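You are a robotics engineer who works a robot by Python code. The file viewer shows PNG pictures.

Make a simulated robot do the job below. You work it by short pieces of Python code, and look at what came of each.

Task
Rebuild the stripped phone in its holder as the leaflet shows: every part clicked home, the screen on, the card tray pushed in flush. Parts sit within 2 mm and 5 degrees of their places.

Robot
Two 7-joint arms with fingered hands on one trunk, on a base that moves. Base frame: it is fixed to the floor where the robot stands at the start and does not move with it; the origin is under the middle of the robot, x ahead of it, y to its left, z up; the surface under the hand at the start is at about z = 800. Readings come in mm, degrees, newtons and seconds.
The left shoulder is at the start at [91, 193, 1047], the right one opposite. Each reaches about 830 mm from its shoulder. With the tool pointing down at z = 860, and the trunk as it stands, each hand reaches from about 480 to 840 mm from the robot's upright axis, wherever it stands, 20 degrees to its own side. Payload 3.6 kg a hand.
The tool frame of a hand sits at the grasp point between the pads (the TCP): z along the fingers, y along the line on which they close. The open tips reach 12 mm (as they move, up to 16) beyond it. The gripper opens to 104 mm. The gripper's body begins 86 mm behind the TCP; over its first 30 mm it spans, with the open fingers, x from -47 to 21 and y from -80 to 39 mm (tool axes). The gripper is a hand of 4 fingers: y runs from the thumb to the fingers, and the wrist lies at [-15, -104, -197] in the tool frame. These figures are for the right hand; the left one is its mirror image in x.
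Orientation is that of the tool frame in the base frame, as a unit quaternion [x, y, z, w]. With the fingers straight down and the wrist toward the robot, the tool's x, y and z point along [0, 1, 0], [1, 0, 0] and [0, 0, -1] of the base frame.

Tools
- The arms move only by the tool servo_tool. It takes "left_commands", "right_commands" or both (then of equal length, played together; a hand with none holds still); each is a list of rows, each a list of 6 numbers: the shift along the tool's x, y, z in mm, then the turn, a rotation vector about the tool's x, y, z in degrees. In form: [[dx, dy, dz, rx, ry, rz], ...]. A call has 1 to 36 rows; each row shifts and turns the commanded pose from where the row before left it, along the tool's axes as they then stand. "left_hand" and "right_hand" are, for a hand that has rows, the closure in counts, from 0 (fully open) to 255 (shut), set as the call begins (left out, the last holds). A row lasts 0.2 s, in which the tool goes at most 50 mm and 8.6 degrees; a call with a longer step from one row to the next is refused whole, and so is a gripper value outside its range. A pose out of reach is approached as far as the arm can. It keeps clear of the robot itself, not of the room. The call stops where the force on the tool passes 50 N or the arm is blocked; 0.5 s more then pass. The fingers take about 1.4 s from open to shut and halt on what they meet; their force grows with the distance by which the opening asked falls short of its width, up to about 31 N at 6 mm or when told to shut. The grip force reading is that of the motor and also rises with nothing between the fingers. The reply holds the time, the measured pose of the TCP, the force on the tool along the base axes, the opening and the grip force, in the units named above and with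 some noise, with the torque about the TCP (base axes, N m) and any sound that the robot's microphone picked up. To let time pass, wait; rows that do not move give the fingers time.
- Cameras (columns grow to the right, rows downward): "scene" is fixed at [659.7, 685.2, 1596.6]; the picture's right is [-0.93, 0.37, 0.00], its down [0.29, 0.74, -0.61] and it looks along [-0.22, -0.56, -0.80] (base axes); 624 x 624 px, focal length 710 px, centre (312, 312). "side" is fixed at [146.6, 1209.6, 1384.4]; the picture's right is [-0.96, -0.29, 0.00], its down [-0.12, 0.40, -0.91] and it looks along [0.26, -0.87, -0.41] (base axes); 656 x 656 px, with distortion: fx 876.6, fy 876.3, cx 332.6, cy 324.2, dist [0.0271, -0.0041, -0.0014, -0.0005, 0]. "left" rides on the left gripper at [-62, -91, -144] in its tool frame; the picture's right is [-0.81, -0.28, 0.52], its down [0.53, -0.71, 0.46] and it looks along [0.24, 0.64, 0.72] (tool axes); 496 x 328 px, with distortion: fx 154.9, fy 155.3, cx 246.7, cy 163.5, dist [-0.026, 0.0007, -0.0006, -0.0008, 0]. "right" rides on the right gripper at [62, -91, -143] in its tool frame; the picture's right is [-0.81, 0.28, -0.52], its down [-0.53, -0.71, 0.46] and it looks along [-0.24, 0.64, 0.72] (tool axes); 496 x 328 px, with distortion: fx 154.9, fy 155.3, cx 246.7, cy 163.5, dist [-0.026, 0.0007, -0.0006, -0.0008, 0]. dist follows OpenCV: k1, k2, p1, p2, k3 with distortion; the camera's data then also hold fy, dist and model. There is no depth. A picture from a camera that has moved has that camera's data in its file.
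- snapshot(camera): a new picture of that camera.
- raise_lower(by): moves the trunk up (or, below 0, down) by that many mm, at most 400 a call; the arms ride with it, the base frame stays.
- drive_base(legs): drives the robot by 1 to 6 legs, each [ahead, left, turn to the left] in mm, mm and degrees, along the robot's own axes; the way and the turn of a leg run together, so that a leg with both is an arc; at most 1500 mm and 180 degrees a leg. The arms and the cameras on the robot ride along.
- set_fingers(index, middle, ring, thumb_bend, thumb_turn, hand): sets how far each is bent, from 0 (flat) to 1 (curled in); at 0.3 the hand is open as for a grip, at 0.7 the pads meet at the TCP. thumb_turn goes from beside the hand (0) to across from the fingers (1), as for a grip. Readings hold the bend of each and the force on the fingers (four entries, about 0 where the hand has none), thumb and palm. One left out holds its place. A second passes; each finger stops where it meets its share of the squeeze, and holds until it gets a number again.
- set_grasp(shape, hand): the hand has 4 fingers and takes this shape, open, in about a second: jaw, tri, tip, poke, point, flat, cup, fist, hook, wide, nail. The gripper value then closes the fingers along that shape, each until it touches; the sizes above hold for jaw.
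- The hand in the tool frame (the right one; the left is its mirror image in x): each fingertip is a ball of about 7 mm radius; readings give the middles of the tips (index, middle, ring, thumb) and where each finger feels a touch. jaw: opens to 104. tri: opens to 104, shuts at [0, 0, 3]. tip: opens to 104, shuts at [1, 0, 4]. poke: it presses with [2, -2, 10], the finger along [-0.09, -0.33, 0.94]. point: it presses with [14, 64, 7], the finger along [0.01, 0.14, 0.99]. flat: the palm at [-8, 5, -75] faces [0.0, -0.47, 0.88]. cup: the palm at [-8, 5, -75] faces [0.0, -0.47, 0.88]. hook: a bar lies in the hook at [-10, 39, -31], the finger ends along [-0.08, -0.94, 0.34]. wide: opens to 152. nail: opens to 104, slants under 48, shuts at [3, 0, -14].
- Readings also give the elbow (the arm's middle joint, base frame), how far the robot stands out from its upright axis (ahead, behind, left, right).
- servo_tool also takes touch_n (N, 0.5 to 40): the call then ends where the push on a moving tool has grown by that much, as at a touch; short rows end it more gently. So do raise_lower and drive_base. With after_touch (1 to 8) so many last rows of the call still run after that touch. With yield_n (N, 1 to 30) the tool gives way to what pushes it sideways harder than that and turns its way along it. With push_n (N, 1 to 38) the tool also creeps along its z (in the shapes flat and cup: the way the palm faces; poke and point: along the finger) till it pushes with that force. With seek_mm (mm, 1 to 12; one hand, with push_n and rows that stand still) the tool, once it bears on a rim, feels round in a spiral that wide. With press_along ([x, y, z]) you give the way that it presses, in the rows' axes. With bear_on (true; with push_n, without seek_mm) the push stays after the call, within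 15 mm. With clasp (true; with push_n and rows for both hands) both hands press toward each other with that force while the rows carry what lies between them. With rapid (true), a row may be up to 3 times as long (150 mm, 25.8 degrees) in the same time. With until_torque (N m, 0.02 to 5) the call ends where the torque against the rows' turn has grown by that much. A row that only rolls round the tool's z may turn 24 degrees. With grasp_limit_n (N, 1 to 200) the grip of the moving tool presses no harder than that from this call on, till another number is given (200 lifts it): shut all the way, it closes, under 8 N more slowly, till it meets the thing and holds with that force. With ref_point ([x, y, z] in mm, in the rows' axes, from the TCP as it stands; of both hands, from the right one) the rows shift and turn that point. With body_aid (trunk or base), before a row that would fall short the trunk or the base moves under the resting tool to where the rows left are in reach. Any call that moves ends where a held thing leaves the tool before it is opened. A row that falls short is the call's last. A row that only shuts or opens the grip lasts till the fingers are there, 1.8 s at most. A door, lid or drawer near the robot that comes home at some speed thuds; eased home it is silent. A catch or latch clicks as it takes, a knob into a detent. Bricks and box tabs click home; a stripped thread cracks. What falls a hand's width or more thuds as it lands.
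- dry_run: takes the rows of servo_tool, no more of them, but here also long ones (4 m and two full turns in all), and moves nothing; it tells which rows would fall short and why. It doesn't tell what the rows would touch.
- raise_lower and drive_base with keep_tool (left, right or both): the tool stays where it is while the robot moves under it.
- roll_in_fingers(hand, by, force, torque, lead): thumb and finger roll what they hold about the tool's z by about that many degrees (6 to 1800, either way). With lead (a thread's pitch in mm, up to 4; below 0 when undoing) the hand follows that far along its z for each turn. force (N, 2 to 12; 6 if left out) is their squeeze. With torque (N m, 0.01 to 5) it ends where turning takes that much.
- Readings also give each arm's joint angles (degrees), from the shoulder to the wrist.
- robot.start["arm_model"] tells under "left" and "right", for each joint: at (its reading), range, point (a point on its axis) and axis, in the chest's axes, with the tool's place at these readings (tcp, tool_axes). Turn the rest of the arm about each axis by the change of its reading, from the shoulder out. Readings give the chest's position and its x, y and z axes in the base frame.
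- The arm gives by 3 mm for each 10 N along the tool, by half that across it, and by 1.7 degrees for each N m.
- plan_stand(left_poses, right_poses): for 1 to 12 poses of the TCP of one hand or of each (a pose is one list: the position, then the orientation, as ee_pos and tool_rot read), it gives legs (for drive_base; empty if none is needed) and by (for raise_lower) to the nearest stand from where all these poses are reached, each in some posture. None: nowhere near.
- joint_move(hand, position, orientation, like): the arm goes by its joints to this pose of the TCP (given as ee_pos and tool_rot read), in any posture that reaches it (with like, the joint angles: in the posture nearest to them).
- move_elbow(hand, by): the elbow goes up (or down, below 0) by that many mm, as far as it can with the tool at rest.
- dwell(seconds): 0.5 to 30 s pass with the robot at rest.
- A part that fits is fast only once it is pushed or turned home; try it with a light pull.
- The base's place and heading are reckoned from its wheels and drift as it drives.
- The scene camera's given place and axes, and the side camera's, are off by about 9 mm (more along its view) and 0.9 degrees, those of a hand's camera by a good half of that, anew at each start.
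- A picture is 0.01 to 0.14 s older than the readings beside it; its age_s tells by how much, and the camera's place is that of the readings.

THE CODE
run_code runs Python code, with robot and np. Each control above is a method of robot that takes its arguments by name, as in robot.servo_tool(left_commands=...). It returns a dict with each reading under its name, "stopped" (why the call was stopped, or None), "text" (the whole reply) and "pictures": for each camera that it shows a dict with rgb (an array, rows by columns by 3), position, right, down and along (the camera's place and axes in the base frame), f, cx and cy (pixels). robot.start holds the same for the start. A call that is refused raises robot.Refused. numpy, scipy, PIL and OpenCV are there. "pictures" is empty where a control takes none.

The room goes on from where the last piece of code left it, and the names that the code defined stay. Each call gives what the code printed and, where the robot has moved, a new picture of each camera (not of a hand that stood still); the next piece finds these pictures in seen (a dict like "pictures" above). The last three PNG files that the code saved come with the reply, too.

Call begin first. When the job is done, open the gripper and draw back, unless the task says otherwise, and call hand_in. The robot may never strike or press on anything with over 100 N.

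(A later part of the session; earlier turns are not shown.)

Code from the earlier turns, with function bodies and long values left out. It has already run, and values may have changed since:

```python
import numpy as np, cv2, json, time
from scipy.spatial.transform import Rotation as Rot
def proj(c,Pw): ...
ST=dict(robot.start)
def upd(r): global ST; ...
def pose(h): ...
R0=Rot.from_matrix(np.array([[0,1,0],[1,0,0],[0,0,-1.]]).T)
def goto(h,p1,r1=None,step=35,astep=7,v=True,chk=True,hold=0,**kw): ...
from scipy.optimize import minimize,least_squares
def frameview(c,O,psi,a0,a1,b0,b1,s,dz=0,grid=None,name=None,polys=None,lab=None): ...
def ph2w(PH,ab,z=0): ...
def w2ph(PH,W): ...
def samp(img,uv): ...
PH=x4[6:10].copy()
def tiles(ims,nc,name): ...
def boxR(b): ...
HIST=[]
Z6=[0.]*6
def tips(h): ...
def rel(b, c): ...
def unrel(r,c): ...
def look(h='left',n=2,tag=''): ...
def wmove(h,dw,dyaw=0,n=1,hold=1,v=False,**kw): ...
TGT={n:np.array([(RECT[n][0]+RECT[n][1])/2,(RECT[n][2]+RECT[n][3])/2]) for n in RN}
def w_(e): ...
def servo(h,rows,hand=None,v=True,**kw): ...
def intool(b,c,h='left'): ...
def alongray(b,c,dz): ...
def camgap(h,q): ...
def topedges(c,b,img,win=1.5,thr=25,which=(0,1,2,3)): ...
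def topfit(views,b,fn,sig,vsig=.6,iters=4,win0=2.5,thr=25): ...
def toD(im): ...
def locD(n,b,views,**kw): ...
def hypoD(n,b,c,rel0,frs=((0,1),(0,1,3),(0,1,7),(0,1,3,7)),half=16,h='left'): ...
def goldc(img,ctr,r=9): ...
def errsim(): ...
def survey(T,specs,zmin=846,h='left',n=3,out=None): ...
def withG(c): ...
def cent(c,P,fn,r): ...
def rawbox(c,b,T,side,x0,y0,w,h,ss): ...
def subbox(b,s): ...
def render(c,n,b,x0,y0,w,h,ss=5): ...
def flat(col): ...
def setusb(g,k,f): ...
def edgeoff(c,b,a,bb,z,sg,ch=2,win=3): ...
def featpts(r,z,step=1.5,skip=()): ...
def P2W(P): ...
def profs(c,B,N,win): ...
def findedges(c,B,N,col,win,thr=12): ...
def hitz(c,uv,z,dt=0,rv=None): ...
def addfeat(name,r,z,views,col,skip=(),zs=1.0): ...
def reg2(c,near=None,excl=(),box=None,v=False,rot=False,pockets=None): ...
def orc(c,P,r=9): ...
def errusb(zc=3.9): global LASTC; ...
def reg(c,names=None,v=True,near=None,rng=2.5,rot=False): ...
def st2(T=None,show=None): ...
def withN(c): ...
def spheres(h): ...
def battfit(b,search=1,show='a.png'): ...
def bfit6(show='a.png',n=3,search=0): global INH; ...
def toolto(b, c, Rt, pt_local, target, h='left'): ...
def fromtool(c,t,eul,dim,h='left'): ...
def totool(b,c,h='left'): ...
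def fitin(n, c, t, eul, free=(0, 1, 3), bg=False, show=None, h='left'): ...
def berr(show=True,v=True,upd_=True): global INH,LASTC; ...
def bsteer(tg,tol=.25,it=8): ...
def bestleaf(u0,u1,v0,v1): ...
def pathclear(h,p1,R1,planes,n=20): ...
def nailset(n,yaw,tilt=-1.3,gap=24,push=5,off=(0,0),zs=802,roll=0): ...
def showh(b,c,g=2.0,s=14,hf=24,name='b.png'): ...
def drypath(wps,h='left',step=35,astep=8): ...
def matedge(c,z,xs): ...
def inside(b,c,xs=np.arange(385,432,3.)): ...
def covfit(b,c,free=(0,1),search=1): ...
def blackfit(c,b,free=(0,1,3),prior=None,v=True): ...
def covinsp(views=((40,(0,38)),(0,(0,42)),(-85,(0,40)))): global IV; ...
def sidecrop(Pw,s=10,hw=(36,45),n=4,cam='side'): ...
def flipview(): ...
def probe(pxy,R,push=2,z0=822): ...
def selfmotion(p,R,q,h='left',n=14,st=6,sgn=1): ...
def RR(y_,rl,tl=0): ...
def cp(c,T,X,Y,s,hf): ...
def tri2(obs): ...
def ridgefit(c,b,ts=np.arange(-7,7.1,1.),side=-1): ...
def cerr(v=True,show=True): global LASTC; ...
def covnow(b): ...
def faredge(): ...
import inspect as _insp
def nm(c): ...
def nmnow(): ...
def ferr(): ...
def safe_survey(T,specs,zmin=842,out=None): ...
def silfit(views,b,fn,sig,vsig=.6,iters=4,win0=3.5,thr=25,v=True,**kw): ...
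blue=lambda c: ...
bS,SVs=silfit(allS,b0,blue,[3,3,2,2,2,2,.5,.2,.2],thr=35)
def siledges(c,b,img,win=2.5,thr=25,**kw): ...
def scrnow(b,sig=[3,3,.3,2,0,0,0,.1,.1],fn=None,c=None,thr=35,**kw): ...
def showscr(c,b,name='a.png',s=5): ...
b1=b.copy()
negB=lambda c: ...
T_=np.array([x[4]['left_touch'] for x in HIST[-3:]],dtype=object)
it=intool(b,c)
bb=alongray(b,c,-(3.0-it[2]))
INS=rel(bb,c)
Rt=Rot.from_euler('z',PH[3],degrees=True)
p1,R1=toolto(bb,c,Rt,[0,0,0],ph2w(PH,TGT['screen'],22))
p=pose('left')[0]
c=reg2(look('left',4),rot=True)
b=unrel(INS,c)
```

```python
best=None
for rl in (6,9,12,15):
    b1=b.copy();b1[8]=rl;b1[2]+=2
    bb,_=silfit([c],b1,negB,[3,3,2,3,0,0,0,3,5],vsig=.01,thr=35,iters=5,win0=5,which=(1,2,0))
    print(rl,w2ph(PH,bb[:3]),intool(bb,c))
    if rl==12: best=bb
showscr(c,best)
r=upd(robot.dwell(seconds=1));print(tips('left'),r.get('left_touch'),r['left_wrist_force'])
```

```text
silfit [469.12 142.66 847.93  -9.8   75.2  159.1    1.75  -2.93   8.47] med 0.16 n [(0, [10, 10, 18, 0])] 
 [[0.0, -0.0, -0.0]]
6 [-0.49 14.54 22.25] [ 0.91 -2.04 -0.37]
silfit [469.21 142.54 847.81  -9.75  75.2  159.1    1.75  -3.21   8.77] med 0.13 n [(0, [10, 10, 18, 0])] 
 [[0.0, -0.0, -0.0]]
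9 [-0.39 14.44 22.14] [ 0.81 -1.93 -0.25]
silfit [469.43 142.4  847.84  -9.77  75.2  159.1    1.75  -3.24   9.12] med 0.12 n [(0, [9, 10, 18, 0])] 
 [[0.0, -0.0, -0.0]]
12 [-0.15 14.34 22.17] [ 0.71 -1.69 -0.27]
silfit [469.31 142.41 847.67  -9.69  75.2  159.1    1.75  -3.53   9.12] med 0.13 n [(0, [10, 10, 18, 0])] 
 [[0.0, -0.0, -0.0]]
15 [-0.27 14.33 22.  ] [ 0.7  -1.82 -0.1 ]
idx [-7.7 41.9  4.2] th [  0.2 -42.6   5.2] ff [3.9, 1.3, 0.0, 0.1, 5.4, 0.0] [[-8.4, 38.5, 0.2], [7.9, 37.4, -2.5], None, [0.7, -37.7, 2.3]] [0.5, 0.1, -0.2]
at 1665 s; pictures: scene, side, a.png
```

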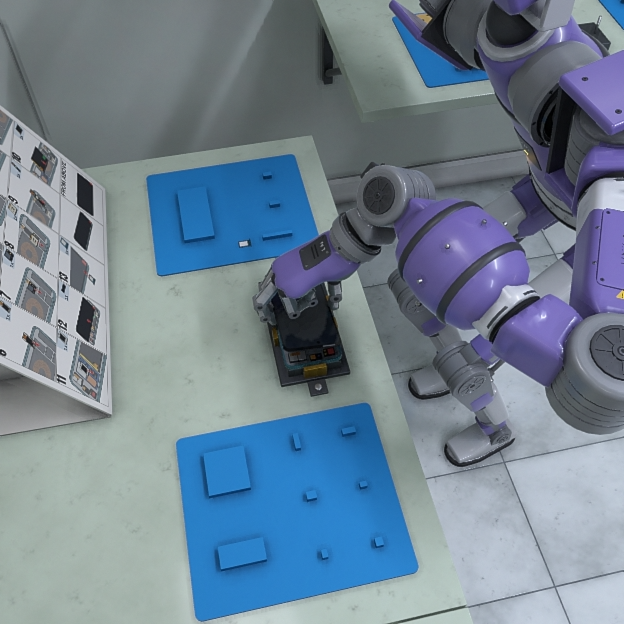

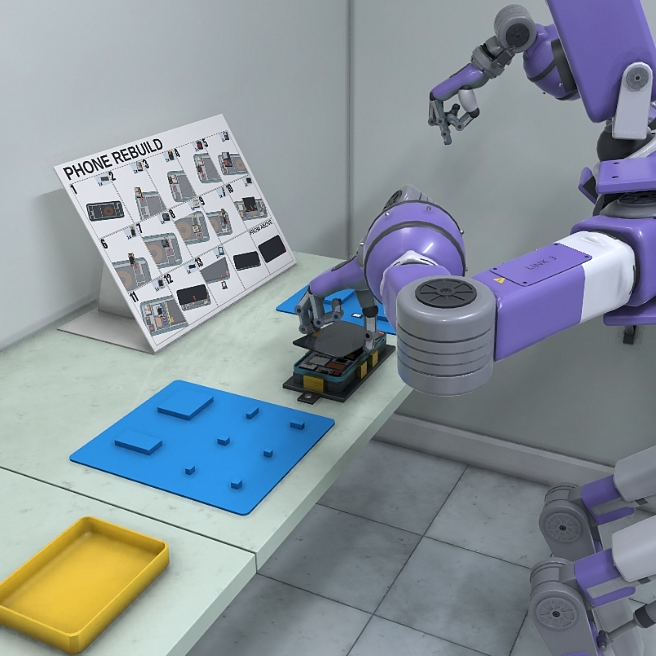

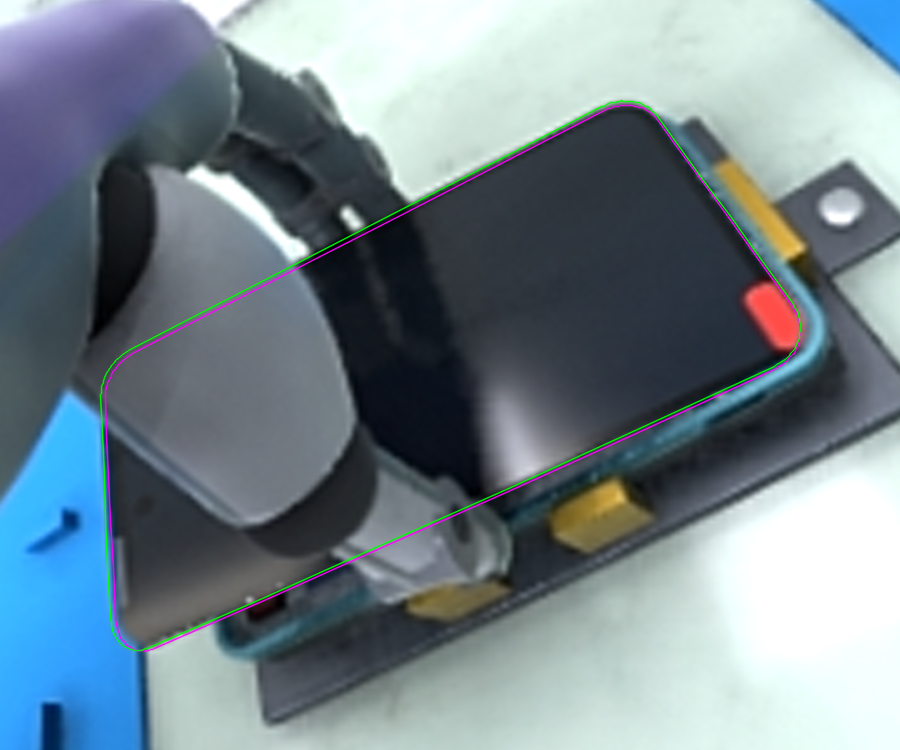

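```python
def scr2(b,sig=[3,3,1.5,3,0,0,0,2,3],**kw):
    c=reg2(look('left',4),rot=True,v=kw.pop('v',False));bb,_=silfit([c],unrel(INS,c) if b is None else b,negB,sig,vsig=.01,thr=35,iters=5,win0=3,v=False,**kw)
    R=boxR(bb);cs_=[w2ph(PH,bb[:3]+R.apply([sx*37.6,sy*79.55,0]))-[sx*37.6,12+sy*79.55,4] for sy in (-1,1) for sx in (-1,1)]
    print('centre',w2ph(PH,bb[:3]),'ypr',round(bb[3]-PH[3],2),bb[7:],'in tool',intool(bb,c),'\n  corners NR,FR,NL,FL',[x.round(1).tolist() for x in cs_],tips('left'),ST.get('left_touch'));return bb,c
INS=rel(best,c);b,c=scr2(None);INS=rel(b,c)
Rt=Rot.from_euler('ZYX',[PH[3],-.7,b[8]],degrees=True)
p1,R1=toolto(b,c,Rt,[0,-79.55,0],ph2w(PH,[0,-67.3],7.5));print(p1-c['tcp'])
p,R=pose('left');goto('left',p+p1-c['tcp'],R1,step=1.5,astep=1,hold=2,v=True)
b,c=scr2(None);showscr(c,b)
```

```text
centre [ 0.06 14.24 22.99] ypr -1.03 [-3.06  9.85] in tool [ 0.67 -1.28 -0.69] 
  corners NR,FR,NL,FL [[-0.6, 4.1, 3.4], [-0.7, 2.7, 7.4], [0.8, 1.7, 30.6], [0.7, 0.4, 34.6]] idx [-7.7 41.9  4.2] th [  0.2 -42.6   5.2] ff [3.9, 1.3, 0.0, 0.1, 5.4, 0.0] [[-8.4, 38.5, 0.2], [7.9, 37.4, -2.5], None, [0.7, -37.7, 2.3]]
[-0.73 -3.06 -1.93]
t=1666.4 pos=[468.9, 138.2, 847.0] F=[1.4, 1.4, 1.4] w=70.9 gf=7.3 meanF=[1.25, 1.73, 0.71] | left_touch: [[-8.8, 37.8, -0.1], [8.2, 39.1, -3.7], None, [0.4, -37.4, 2.8]]
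centre [-0.39 12.54 21.68] ypr -0.3 [-1.11 10.17] in tool [ 1.67 -1.57 -0.77] 
  corners NR,FR,NL,FL [[-0.5, 2.0, 2.9], [-0.5, 1.6, 4.4], [-0.3, -0.5, 31.0], [-0.3, -0.9, 32.5]] idx [-7.9 41.9  4.4] th [  1.5 -42.7   2.9] ff [4.2, 1.4, 0.1, 0.0, 4.9, 0.0] [[-8.8, 37.8, -0.1], [8.2, 39.1, -3.7], None, [0.4, -37.4, 2.8]]
at 1666 s; pictures: scene, side, a.png
```

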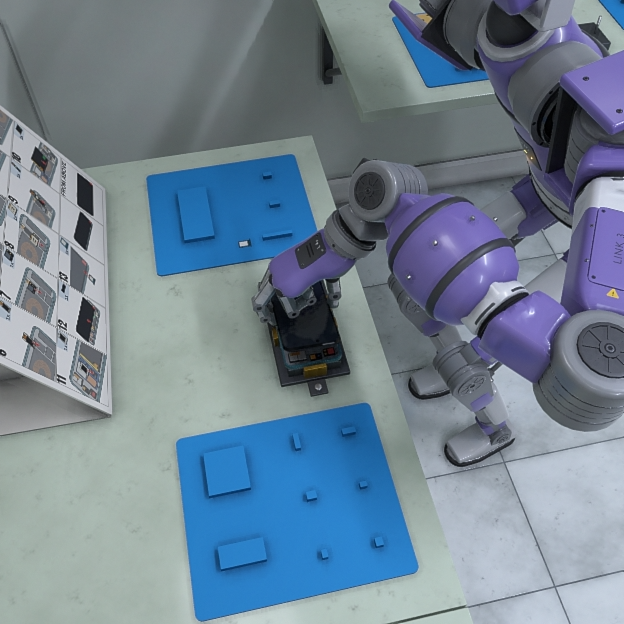

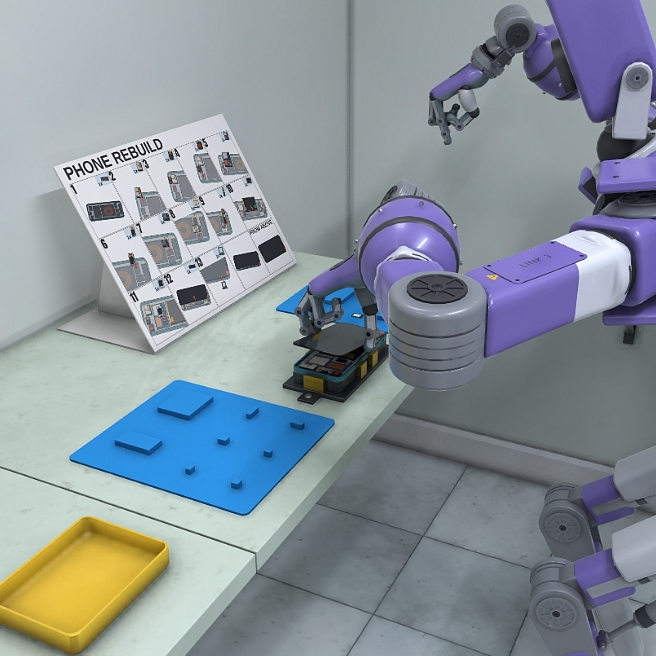

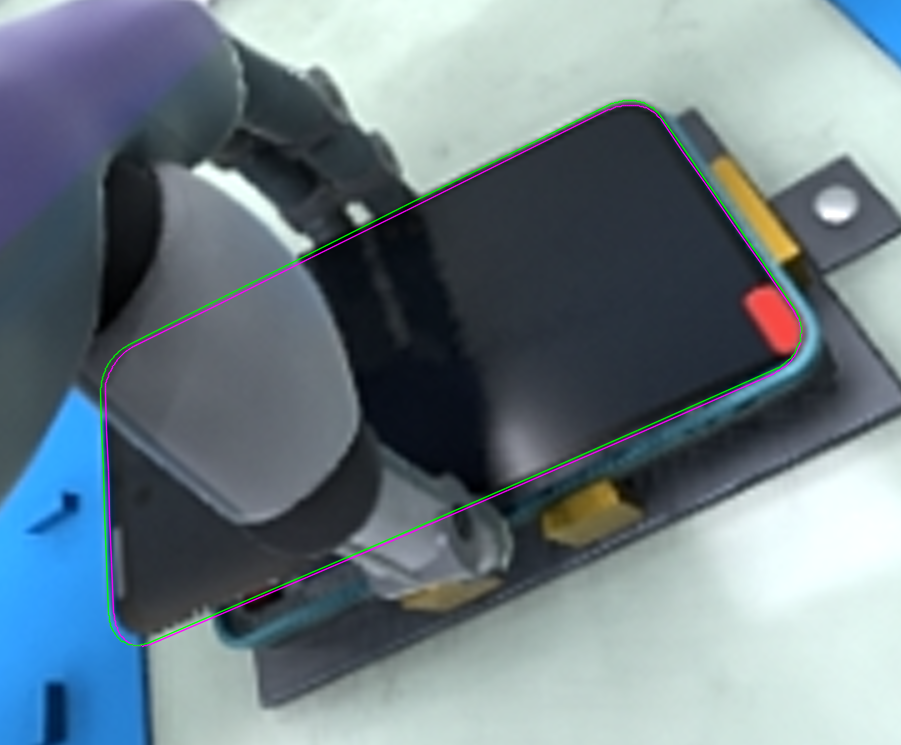

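```python
cT=c;bT=b.copy()
r=wmove('left',w_([0.3,1.0])+[0,0,4.],n=3,hold=4,v=True);print(tips('left'))
bSf=np.r_[551.47,-122.76,810.2,-9.11,75.2,159.1,1.75,0,0]
ims=[frameview(SVs[i],bSf[:3],bSf[3],-42,-12,-84,-60,20,dz=1.75,grid=2) for i in (1,8,12)]+[frameview(SVs[i],bSf[:3],bSf[3],-32,-2,60,84,20,dz=1.75,grid=2) for i in (2,3,4)]
tiles(ims,3,'b.png')
c=reg2(look('left',4),rot=True);cU=c
tiles([cv2.resize(np.clip(x['rgbf'][125:275,175:355]*1.6,0,255).astype(np.uint8),None,fx=5,fy=5,interpolation=cv2.INTER_CUBIC) for x in (cT,cU)],2,'a.png')
```

```text
t=1667.9 pos=[468.6, 139.3, 850.6] F=[0.3, -0.2, -0.7] w=69.2 gf=7.3 meanF=[0.08, 0.56, 0.07] | left_touch: [[-9.8, 38.1, 0.1], [7.5, 37.7, -4.9], None, [0.0, -38.3, 2.3]]
idx [-8.3 42.2  4. ] th [  0.1 -43.2   2.4] ff [4.4, 0.6, 0.0, 0.0, 5.3, 0.0]
at 1668 s; pictures: scene, left, side, b.png, a.png
```

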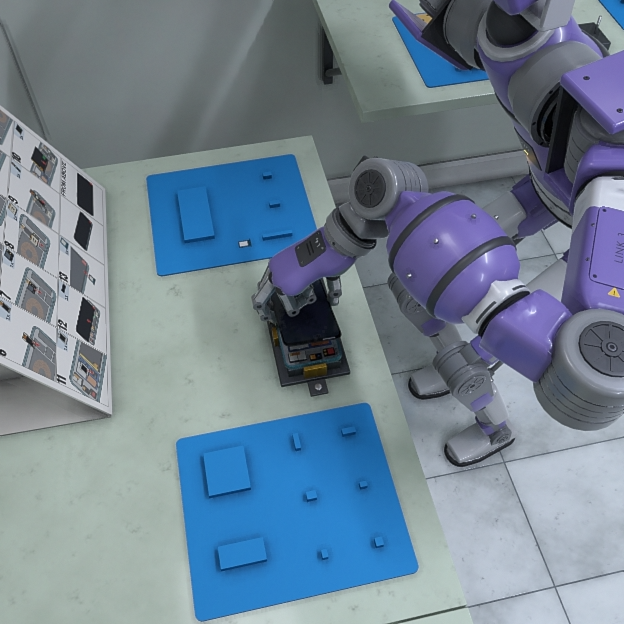

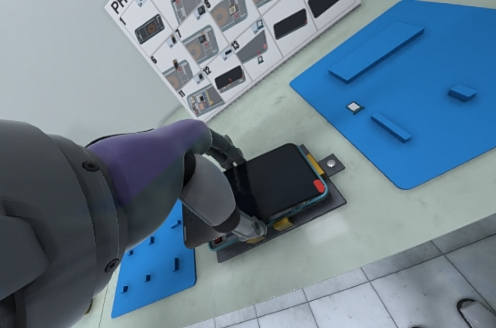

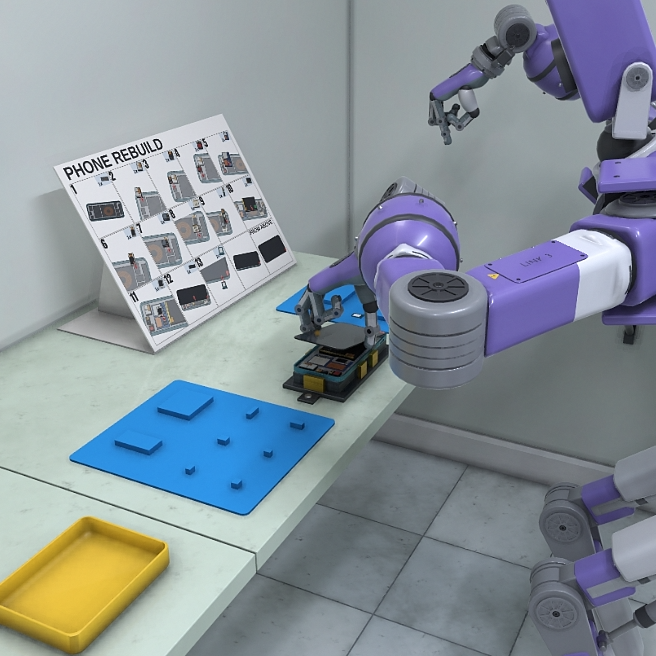

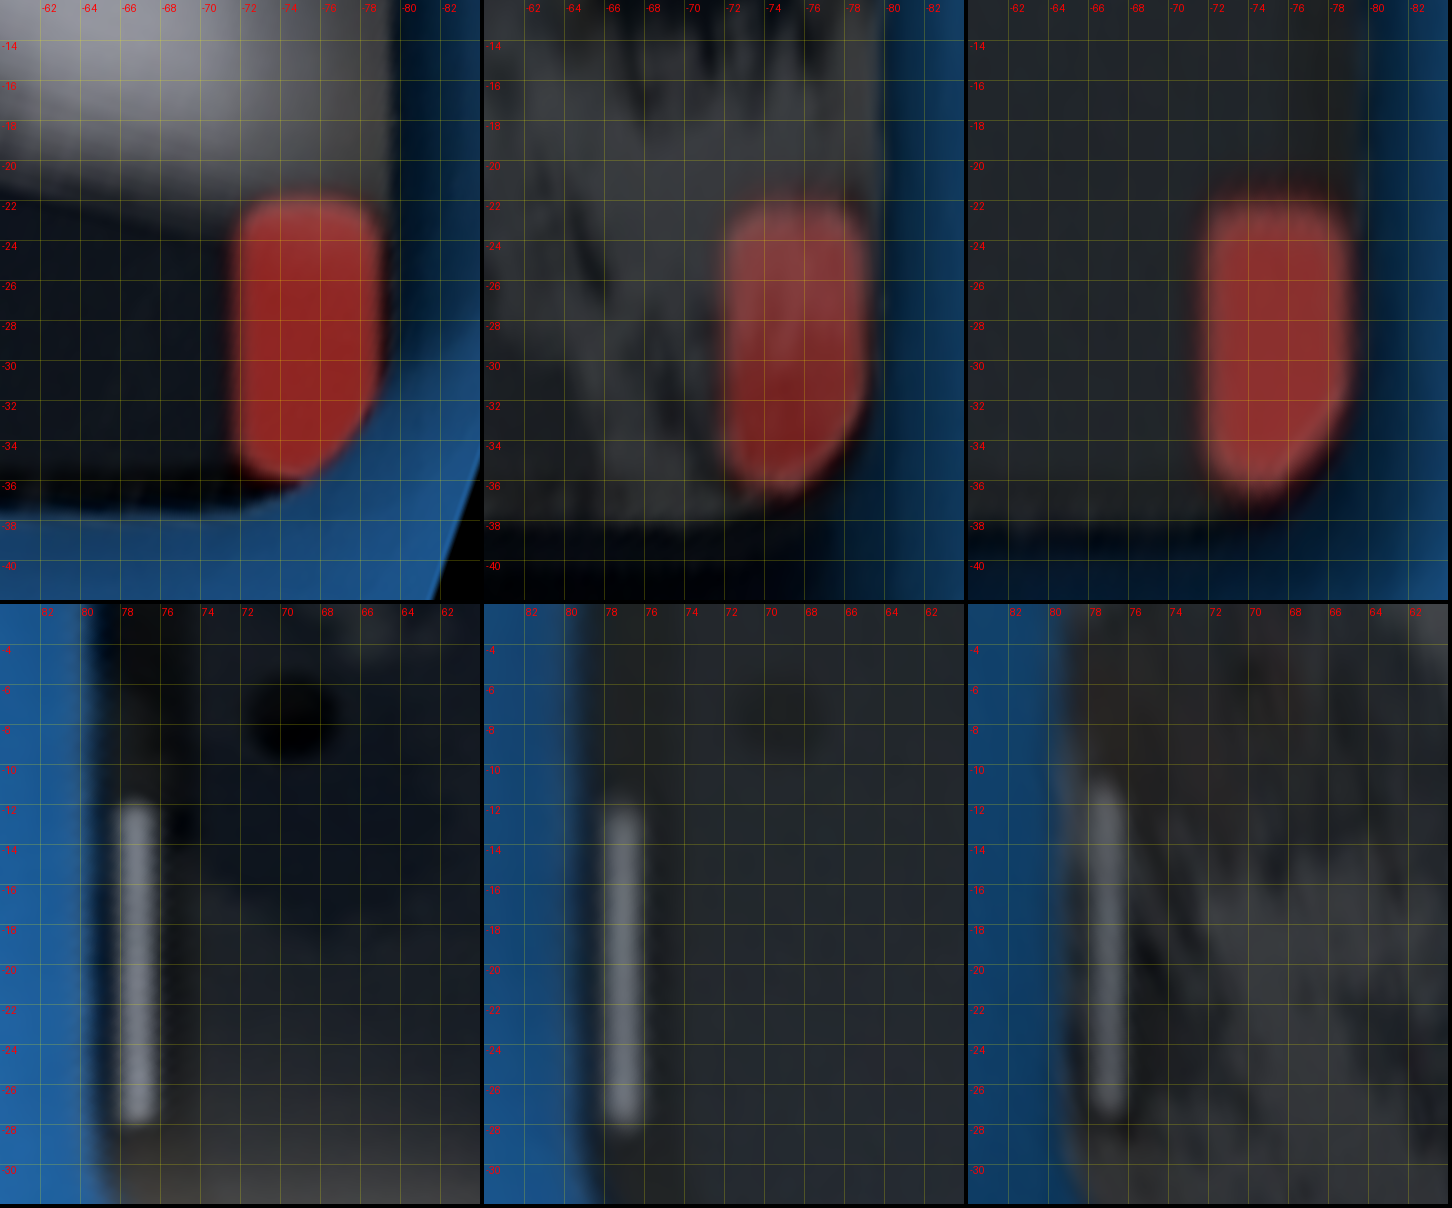

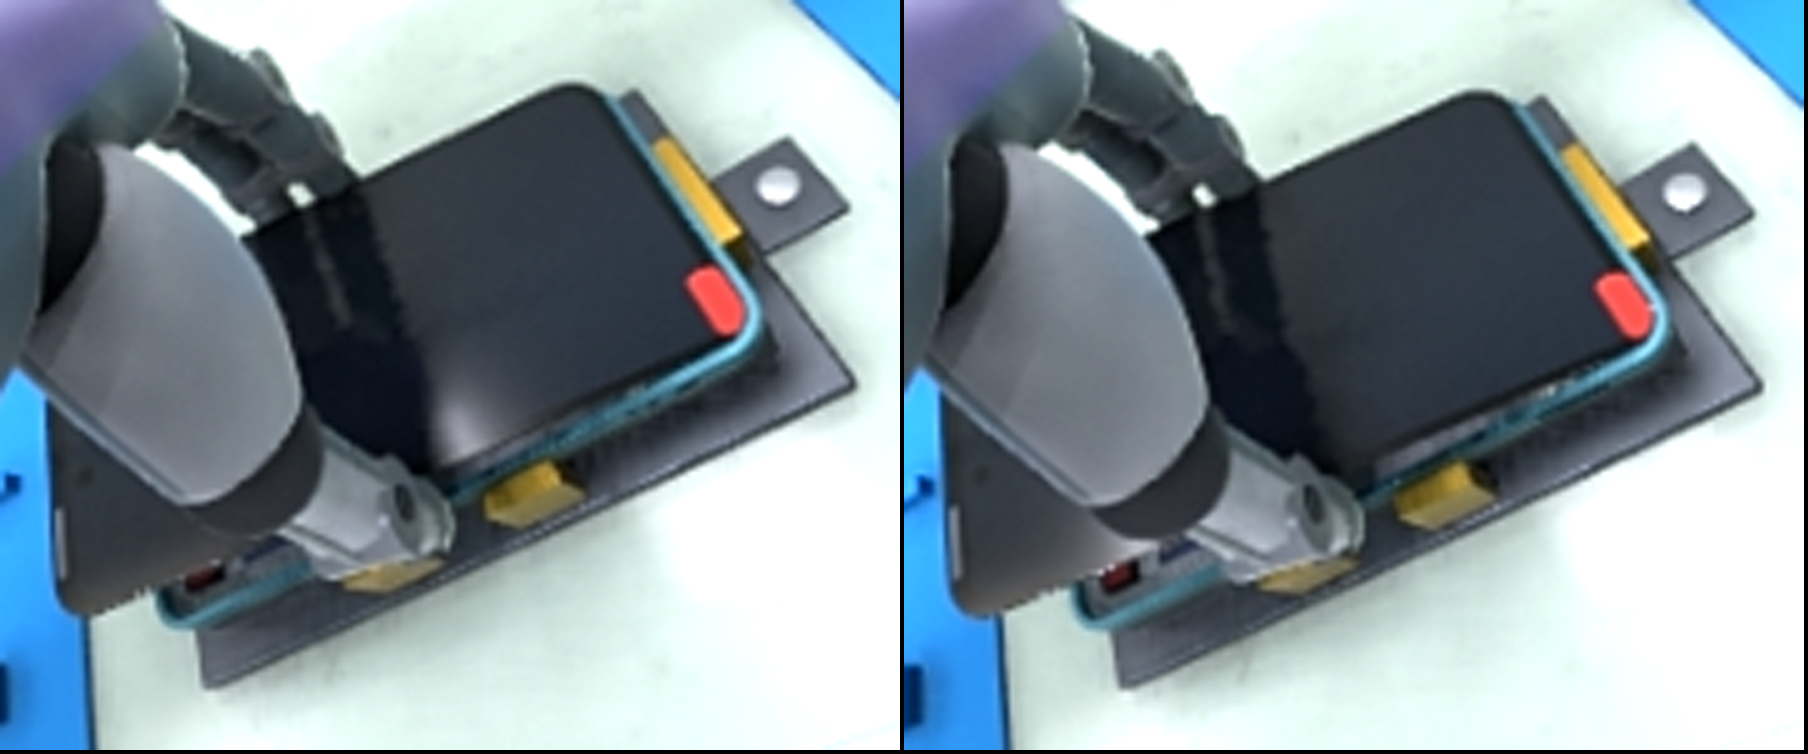

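```python
HANDPOLY=np.array([[0,100],[212,120],[215,150],[226,175],[236,196],[238,205],[258,214],[268,230],[262,242],[240,244],[226,235],[211,233],[183,203],[150,240],[100,300],[0,330]],np.float32)
def scrpts():
    o=[];rc=9.6;L,W,H=37.6,79.55,1.75
    for t in np.arange(-W+rc,W-rc+.1,3): o+=[((-L,t),(-1,0),'e'),((L,t),(1,0),'e')]
    for t in np.arange(-L+rc,L-rc+.1,2.5): o+=[((t,W),(0,1),'e'),((t,-W),(0,-1),'e')]
    for sx in(-1,1):
        for sy in(-1,1):
            for th in np.radians([15,30,45,60,75]):
                n=(sx*np.cos(th),sy*np.sin(th));o.append(((sx*(L-rc)+rc*n[0],sy*(W-rc)+rc*n[1]),n,'e'))
    for t in np.arange(-33,-23.9,1.5): o.append(((t,-71.8),(0,1),'t'))
    for t in (-76.5,-75.5,-74.5): o.append(((-22.0,t),(1,0),'t'))
    for t in (-76.5,-75.5,-74.5)[2:]: o.append(((-36.2,t),(-1,0),'t'))
    return o
SP=scrpts()
def scrfit(views,b,sig=(3,3,3,3,4,6),iters=5,win0=3.,thr=30,poly=HANDPOLY,skipfn=None,v=True,fix=None):
    b0=np.array(b,float);b=b0.copy();ix=[0,1,2,3,7,8];sig=np.array(sig,float);ts=np.linspace(-1,1,25)
    for it in range(iters):
        win=win0 if it<2 else 1.8;obs=[];R=boxR(b)
        for vi,c in enumerate(views):
            o=R.inv().apply(c['position']-b[:3]);ch={'e':-c['rgbf'][...,2],'t':c['rgbf'][...,0]}
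            for P,n,k in SP:
                if skipfn and skipfn(P,n,k): continue
                z=0 if k=='e' and (o[:2]-P)@n>0 else 1.75
                Pl=np.r_[P,z];tl=np.array([-n[1],n[0],0]);uv=proj(c,R.apply([Pl,Pl+tl,Pl+np.r_[n,0]])+b[:3])
                if np.isnan(uv).any(): continue
                if c['cam']=='left':
                    if poly is not None:
                        if cv2.pointPolygonTest(poly,tuple(map(float,uv[0])),True)>-2.5: continue
                    elif uv[0,0]<262 and uv[0,1]>110: continue
                    w=R.apply(Pl)+b[:3]-c['position'];w/=np.linalg.norm(w)
                    if any(np.linalg.norm((a-c['position'])-((a-c['position'])@w)*w)<r+3 for a,r in c.get('occ',[])): continue
                t=uv[1]-uv[0];t/=np.linalg.norm(t);nn=np.array([t[1],-t[0]]);nn*=np.sign(nn@(uv[2]-uv[0]))
                p=samp(ch[k],uv[0]+np.outer(ts*win,nn))
                if np.isnan(p).any(): continue
                d=-np.gradient(p);j=np.argmax(d)
                if j<2 or j>22 or p[:j].max()-p[j:].min()<thr: continue
                f=j+.5*(d[j-1]-d[j+1])/(d[j-1]-2*d[j]+d[j+1]);obs.append((vi,Pl,uv[0]+nn*win*(f-12)/12,nn))
        VI=np.array([o[0] for o in obs]);PL_=np.array([o[1] for o in obs]);UV_=np.array([o[2] for o in obs]);NN=np.array([o[3] for o in obs])
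        def res(y):
            bb=b0.copy();bb[ix]+=y*sig;Pw=boxR(bb).apply(PL_)+bb[:3];u=np.zeros((len(Pw),2))
            for vi in set(VI): u[VI==vi]=proj(views[vi],Pw[VI==vi])
            return np.r_[np.nan_to_num(((u-UV_)*NN).sum(1)),y*.3,fix(bb) if fix else []]
        o=least_squares(res,(b-b0)[ix]/np.maximum(sig,1e-9),loss='soft_l1',f_scale=.2);b=b0.copy();b[ix]+=o.x*sig
    if v: print('scrfit n',len(obs),'med px',np.median(np.abs(o.fun[:len(obs)])).round(2),'out',(np.abs(o.fun[:len(obs)])>.5).sum())
    return b
def scrinfo(bb,c=None):
    R=boxR(bb);cs_=[w2ph(PH,bb[:3]+R.apply([sx*37.6,sy*79.55,0]))-[sx*37.6,12+sy*79.55,4] for sy in (-1,1) for sx in (-1,1)]
    print('centre',w2ph(PH,bb[:3]),'ypr',round(bb[3]-PH[3],2),bb[7:],'' if c is None else ('in tool',intool(bb,c)),'\n  corners NR,FR,NL,FL',[x.round(1).tolist() for x in cs_]);return np.array(cs_)
b1=scrfit([cT],bT,win0=4);scrinfo(b1,cT)
b2=unrel(rel(b1,cT),cU);b2[8]+=2.5;b2=scrfit([cU],b2,win0=4);scrinfo(b2,cU);showscr(cU,b2)
```

```text
scrfit n 98 med px 0.13 out 8
centre [ 1.41 11.74 20.06] ypr -0.5 [-2.52 12.05] ('in tool', array([0.84, 0.25, 0.82])) 
  corners NR,FR,NL,FL [[1.5, 1.8, -2.2], [1.4, 1.2, 1.1], [1.4, -1.7, 31.0], [1.3, -2.3, 34.3]]
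scrfit n 105 med px 0.11 out 6
centre [ 0.86 10.86 24.79] ypr -0.08 [-2.46 15.46] ('in tool', array([-0.29, -0.14,  0.38])) 
  corners NR,FR,NL,FL [[1.7, 1.8, -2.0], [1.6, 1.7, 1.2], [0.1, -4.0, 40.4], [0.0, -4.1, 43.6]]
at 1668 s; pictures: a.png
```

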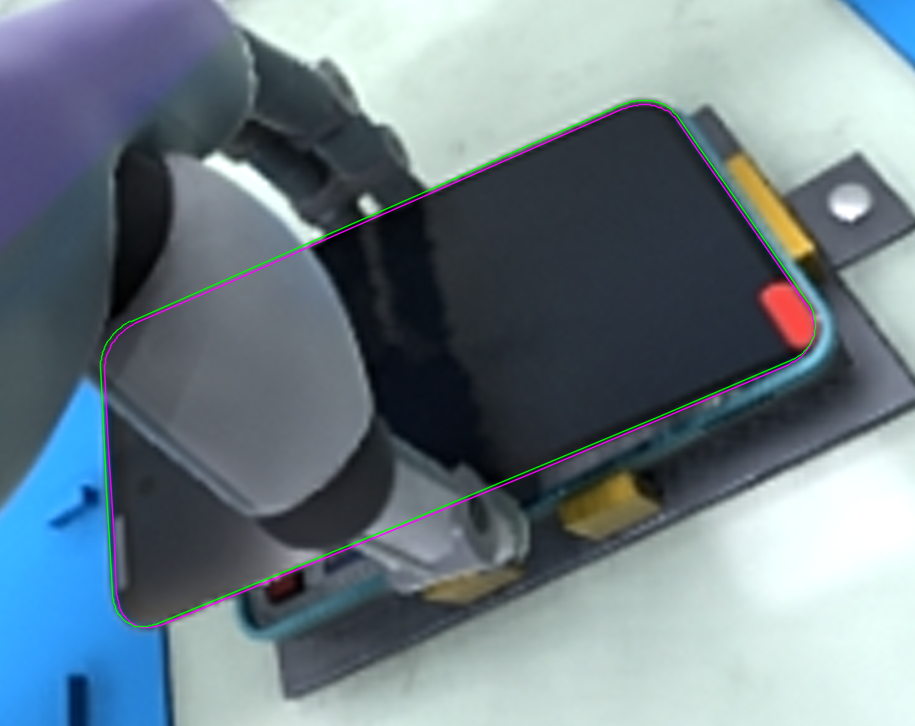

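```python
def scr3(b=None,**kw):
    global INS
    c=reg2(look('left',4),rot=True,v=False);bb=scrfit([c],unrel(INS,c) if b is None else b,win0=4,**kw);scrinfo(bb,c);INS=rel(bb,c)
    print('  ',tips('left'),ST.get('left_touch'));return bb,c
r=upd(robot.dwell(seconds=3));print(r['left_wrist_force'],r['text'][:600])
INS=rel(b2,cU);b,c=scr3()
ax=boxR(b).apply([0,1,0]);D=Rot.from_rotvec(np.radians(4.0)*ax)
p,R=pose('left');piv=b[:3]+(p-c['tcp'])
goto('left',piv+D.apply(p-piv),D*R,step=1,astep=.8,hold=4,v=True)
b,c=scr3();showscr(c,b)
```

```text
[0.6, 0.5, -1.2] time: 1670.9
left_ee_pos: [468.6, 139.3, 850.6]
left_tool_rot: [0.756, 0.654, -0.002, -0.009]
left_wrist_force: [0.6, 0.5, -1.2]
left_mean force: [0.01, 0.86, -0.23]
left_wrist_torque: [0.0, -0.02, -0.06]
left_width: 69.2
left_grasp_force: 6.7
left_shape: tri
left_bend: [0.43, 0.46, 1.0, 0.42, 0.99]
left_finger forces: [4.3, 0.6, 0.0, 0.1, 5.2, 0.0]
left_fingertips: [[-8.3, 42.2, 4.0], [9.1, 38.4, 2.7], [25.2, -4.1, -64.4], [0.1, -43.2, 2.4]]
left_touch: [[-9.2, 37.9, -0.5], [8.1, 38.2, -4.6], -, [0.2, -38.6, 1.9]]
left_joint angles: [117.0, 57.6, -79.8, 135.6, 55.1, -82.8, 69.8]
left_elbow: [
scrfit n 105 med px 0.11 out 7
centre [ 0.89 10.83 24.61] ypr -0.04 [-2.64 15.52] ('in tool', array([-0.33, -0.18,  0.44])) 
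  corners NR,FR,NL,FL [[1.9, 1.8, -2.4], [1.8, 1.7, 1.1], [0.0, -4.0, 40.1], [-0.1, -4.1, 43.6]]
   idx [-8.3 42.2  4. ] th [  0.1 -43.2   2.4] ff [4.3, 0.6, 0.0, 0.1, 5.2, 0.0] [[-9.2, 37.9, -0.5], [8.1, 38.2, -4.6], None, [0.2, -38.6, 1.9]]
t=1673.1 pos=[469.1, 138.8, 850.3] F=[-0.3, 0.3, 0.1] w=66.8 gf=7.1 meanF=[0.13, 0.03, -0.39] | left_touch: [[-9.7, 37.7, -2.2], [8.6, 37.7, -5.8], None, [-0.1, -37.2, 2.5]]
scrfit n 97 med px 0.09 out 2
centre [ 2.19  9.88 24.36] ypr 0.32 [ 1.21 13.63] ('in tool', array([-1.01,  0.32, -0.16])) 
  corners NR,FR,NL,FL [[2.2, -0.1, 2.4], [2.2, 0.3, 0.8], [2.2, -4.6, 39.9], [2.1, -4.2, 38.3]]
   idx [-9.2 41.9  3.8] th [  0.1 -43.2   2.4] ff [4.8, 0.9, 0.1, 0.0, 6.2, 0.0] [[-9.7, 37.7, -2.2], [8.6, 37.7, -5.8], None, [-0.1, -37.2, 2.5]]
at 1673 s; pictures: scene, left, side, a.png
```

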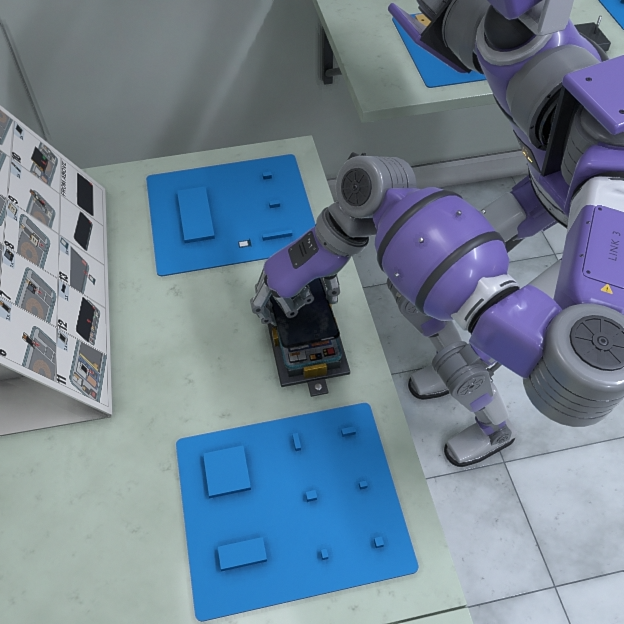

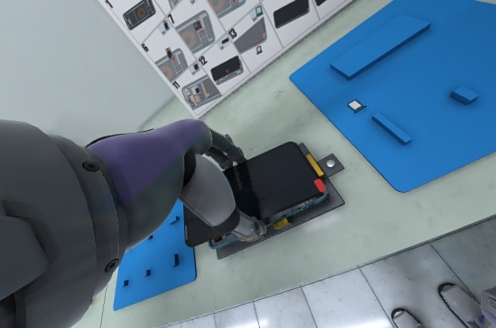

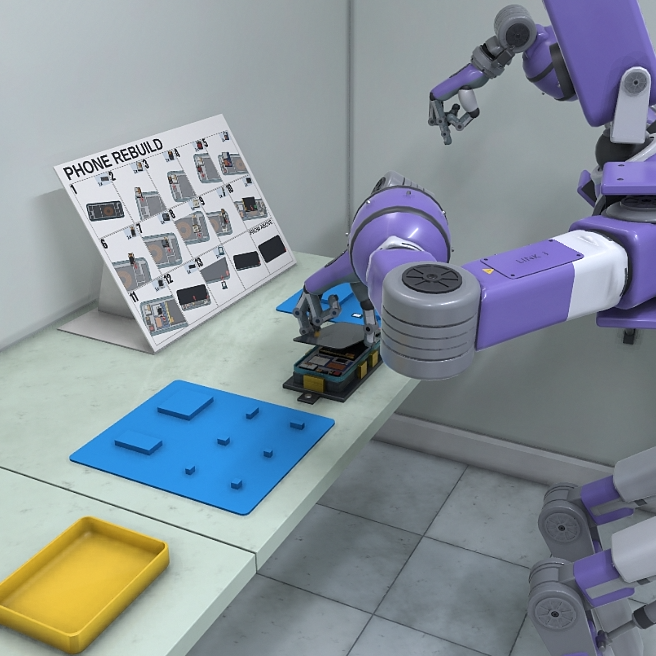

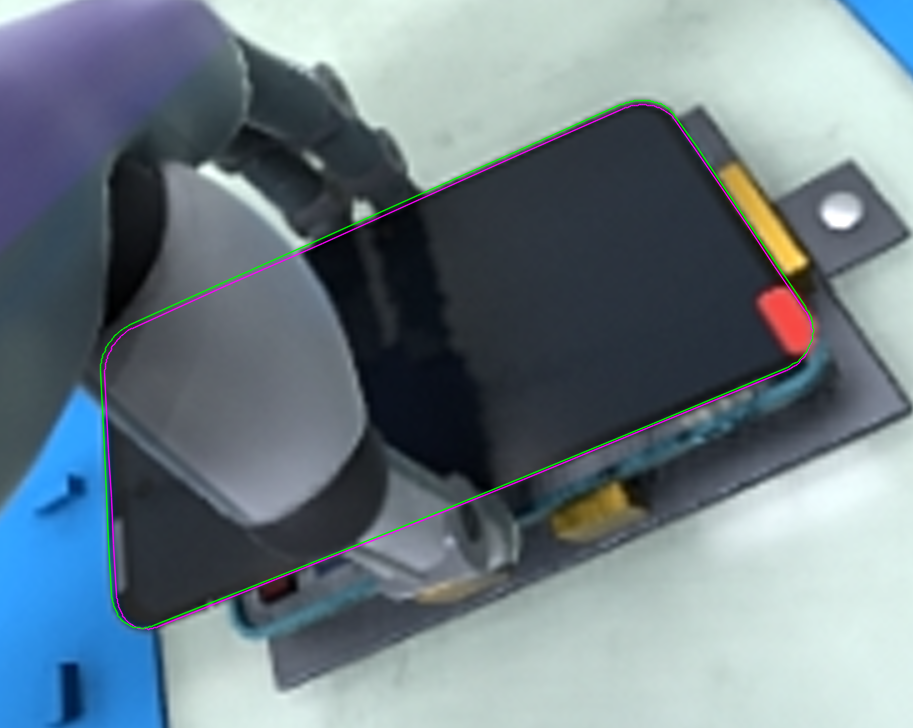

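```python
def scrmove(b,c,dz,pitch=0.3,gain=1.,touch=1.2,bt=-0.15):
    R_=boxR(b);e=w2ph(PH,b[:3]);rend=w2ph(PH,b[:3]+R_.apply([0,-79.55,0]))
    h1=e[2]+dz-rend[2] if rend[2]<5.5 else e[2]-rend[2]
    btgt=-67.55+bt+np.sqrt(79.55**2-h1**2)
    D=Rot.from_euler('z',-(b[3]-PH[3]-np.degrees(0))*gain,degrees=True)*Rot.from_rotvec(np.radians(pitch-b[7])*gain*Rot.from_euler('z',b[3],degrees=True).apply([0,1,0]))
    p,R=pose('left');piv=b[:3]+(p-c['tcp']);d=w_([-e[0]*gain,(btgt-e[1])*gain])+[0,0,dz];print('move',w2ph(PH,d+PH[:3]))
    return goto('left',piv+d+D.apply(p-piv),D*R,step=.8,astep=.5,hold=3,v=True,**({'touch_n':touch} if touch else {}))
scrmove(b,c,-1.0,pitch=0.8,touch=None);b,c=scr3()
scrmove(b,c,-4.0,pitch=0.5,touch=None);b1=unrel(INS,c);b1[8]-=2.5;b,c=scr3(None);showscr(c,b)
```

```text
move [-2.19 -0.27 -1.  ]
t=1674.6 pos=[470.0, 138.9, 848.3] F=[-0.8, 0.1, -0.5] w=65.7 gf=7.0 meanF=[-0.14, -0.41, -0.44] | left_touch: [[-10.1, 37.7, -2.4], [7.6, 38.0, -6.0], None, [-0.4, -36.6, 1.7]]
scrfit n 89 med px 0.08 out 5
centre [ 0.87  9.84 23.35] ypr 0.17 [ 0.48 13.18] ('in tool', array([-1.15, -0.01, -0.44])) 
  corners NR,FR,NL,FL [[1.0, -0.2, 1.5], [1.0, 0.0, 0.9], [0.8, -4.4, 37.8], [0.8, -4.1, 37.2]]
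   idx [-9.2 41.9  3.8] th [  0.1 -43.2   2.4] ff [5.1, 0.7, 0.0, 0.1, 6.4, 0.0] [[-10.1, 37.7, -2.4], [7.6, 38.0, -6.0], None, [-0.4, -36.6, 1.7]]
move [-0.87  0.75 -4.  ]
t=1676.5 pos=[467.6, 139.3, 845.6] F=[-0.5, -1.1, -0.6] w=66.4 gf=6.6 meanF=[0.17, 0.18, -0.59] | left_touch: [[-9.2, 38.3, -3.5], [7.8, 39.6, -7.8], None, [-0.1, -37.0, 2.3]]
scrfit n 96 med px 0.09 out 3
centre [ 0.21 10.34 20.2 ] ypr -1.23 [-0.58 12.03] ('in tool', array([-1.34,  0.97, -1.09])) 
  corners NR,FR,NL,FL [[-1.3, 0.9, -0.8], [-1.3, -0.7, 0.0], [1.7, -2.6, 32.4], [1.7, -4.2, 33.2]]
   idx [-9.2 41.9  3.8] th [  0.5 -42.    3.2] ff [5.2, 0.4, 0.0, 0.0, 6.0, 0.0] [[-9.2, 38.3, -3.5], [7.8, 39.6, -7.8], None, [-0.1, -37.0, 2.3]]
at 1677 s; pictures: scene, left, side, a.png
```

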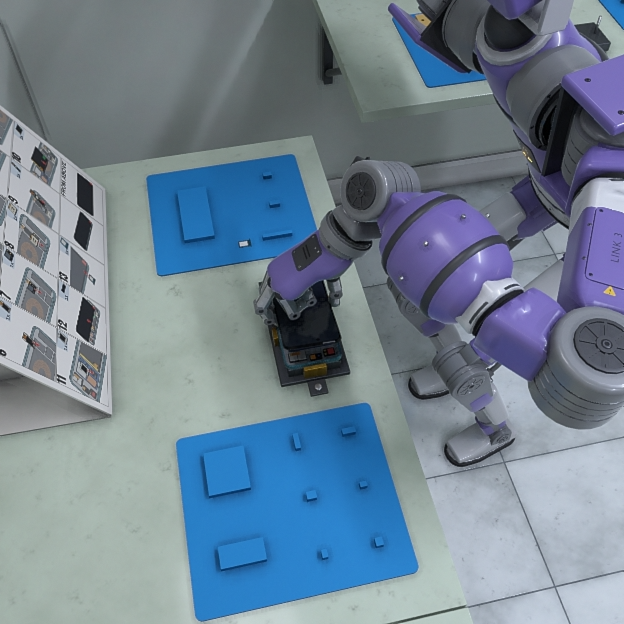

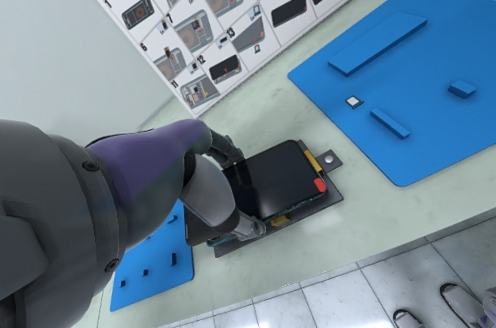

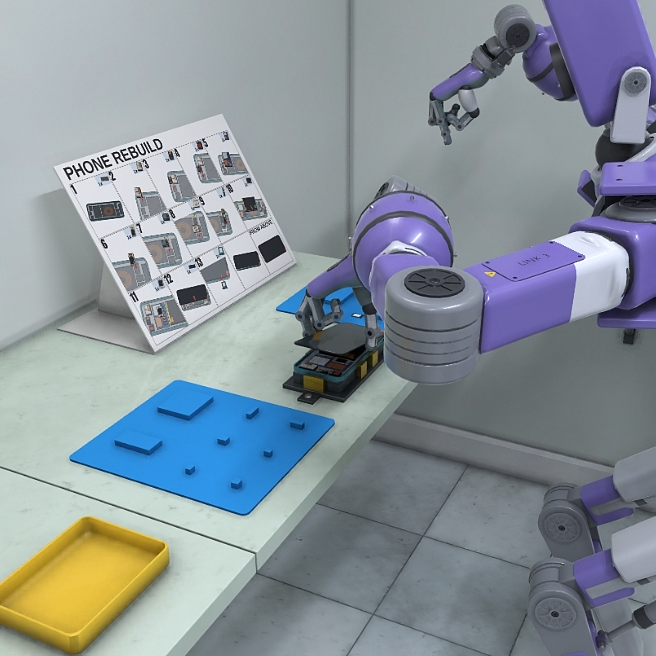

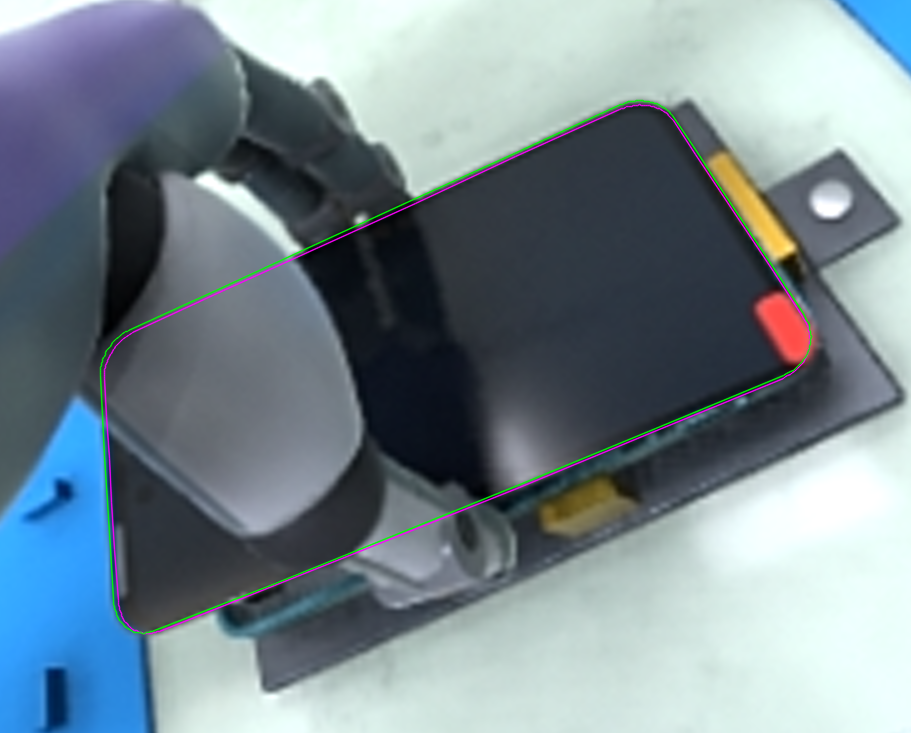

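```python
scrmove(b,c,-0.5,pitch=0.0,touch=None,bt=-.2);b,c=scr3()
scrmove(b,c,-3.5,pitch=0.0,touch=1.2,bt=-.2,gain=.8);b,c=scr3();showscr(c,b)
```

```text
move [-0.21 -0.18 -0.5 ]
t=1677.9 pos=[467.4, 138.8, 845.1] F=[-0.1, 0.2, -0.6] w=65.5 gf=7.7 meanF=[-0.07, 0.08, 0.0] | left_touch: [[-8.2, 39.9, -4.2], [6.7, 39.3, -7.9], None, [-1.3, -36.6, 2.4]]
scrfit n 92 med px 0.1 out 5
centre [-0.02  9.96 19.89] ypr 1.07 [-0.67 11.92] ('in tool', array([-1.02,  0.69, -1.45])) 
  corners NR,FR,NL,FL [[1.6, -1.0, -1.0], [1.6, 0.4, -0.1], [-1.6, -4.5, 31.9], [-1.7, -3.1, 32.8]]
   idx [-8.2 40.6  3.9] th [  0.5 -42.    3.2] ff [5.6, 0.4, 0.0, 0.1, 6.0, 0.1] [[-8.2, 39.9, -4.2], [6.7, 39.3, -7.9], None, [-1.3, -36.6, 2.4]]
move [ 0.01  0.62 -3.5 ]
t=1679.2 pos=[467.7, 139.6, 844.3] F=[0.1, 0.6, 1.5] w=63.6 gf=7.5 STOP: stopped in row 4 (left hand): the force on the tool changed by as much as was asked; the commanded pose now li | left_touch: [[-9.2, 39.0, -3.2], None, None, [-0.8, -36.0, 0.8]]
scrfit n 86 med px 0.25 out 15
centre [-2.47 11.02 22.12] ypr 1.24 [-2.33  6.78] ('in tool', array([-0.47, -1.65, -3.49])) 
  corners NR,FR,NL,FL [[-0.3, -1.2, 7.2], [-0.4, 0.4, 10.3], [-4.5, -2.4, 26.0], [-4.6, -0.7, 29.0]]
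   idx [-7.9 40.   4. ] th [  0.5 -42.    3.2] ff [5.8, 0.2, 0.1, 0.1, 5.1, 0.0] [[-9.2, 39.0, -3.2], None, None, [-0.8, -36.0, 0.8]]
at 1679 s; pictures: scene, side, a.png
```

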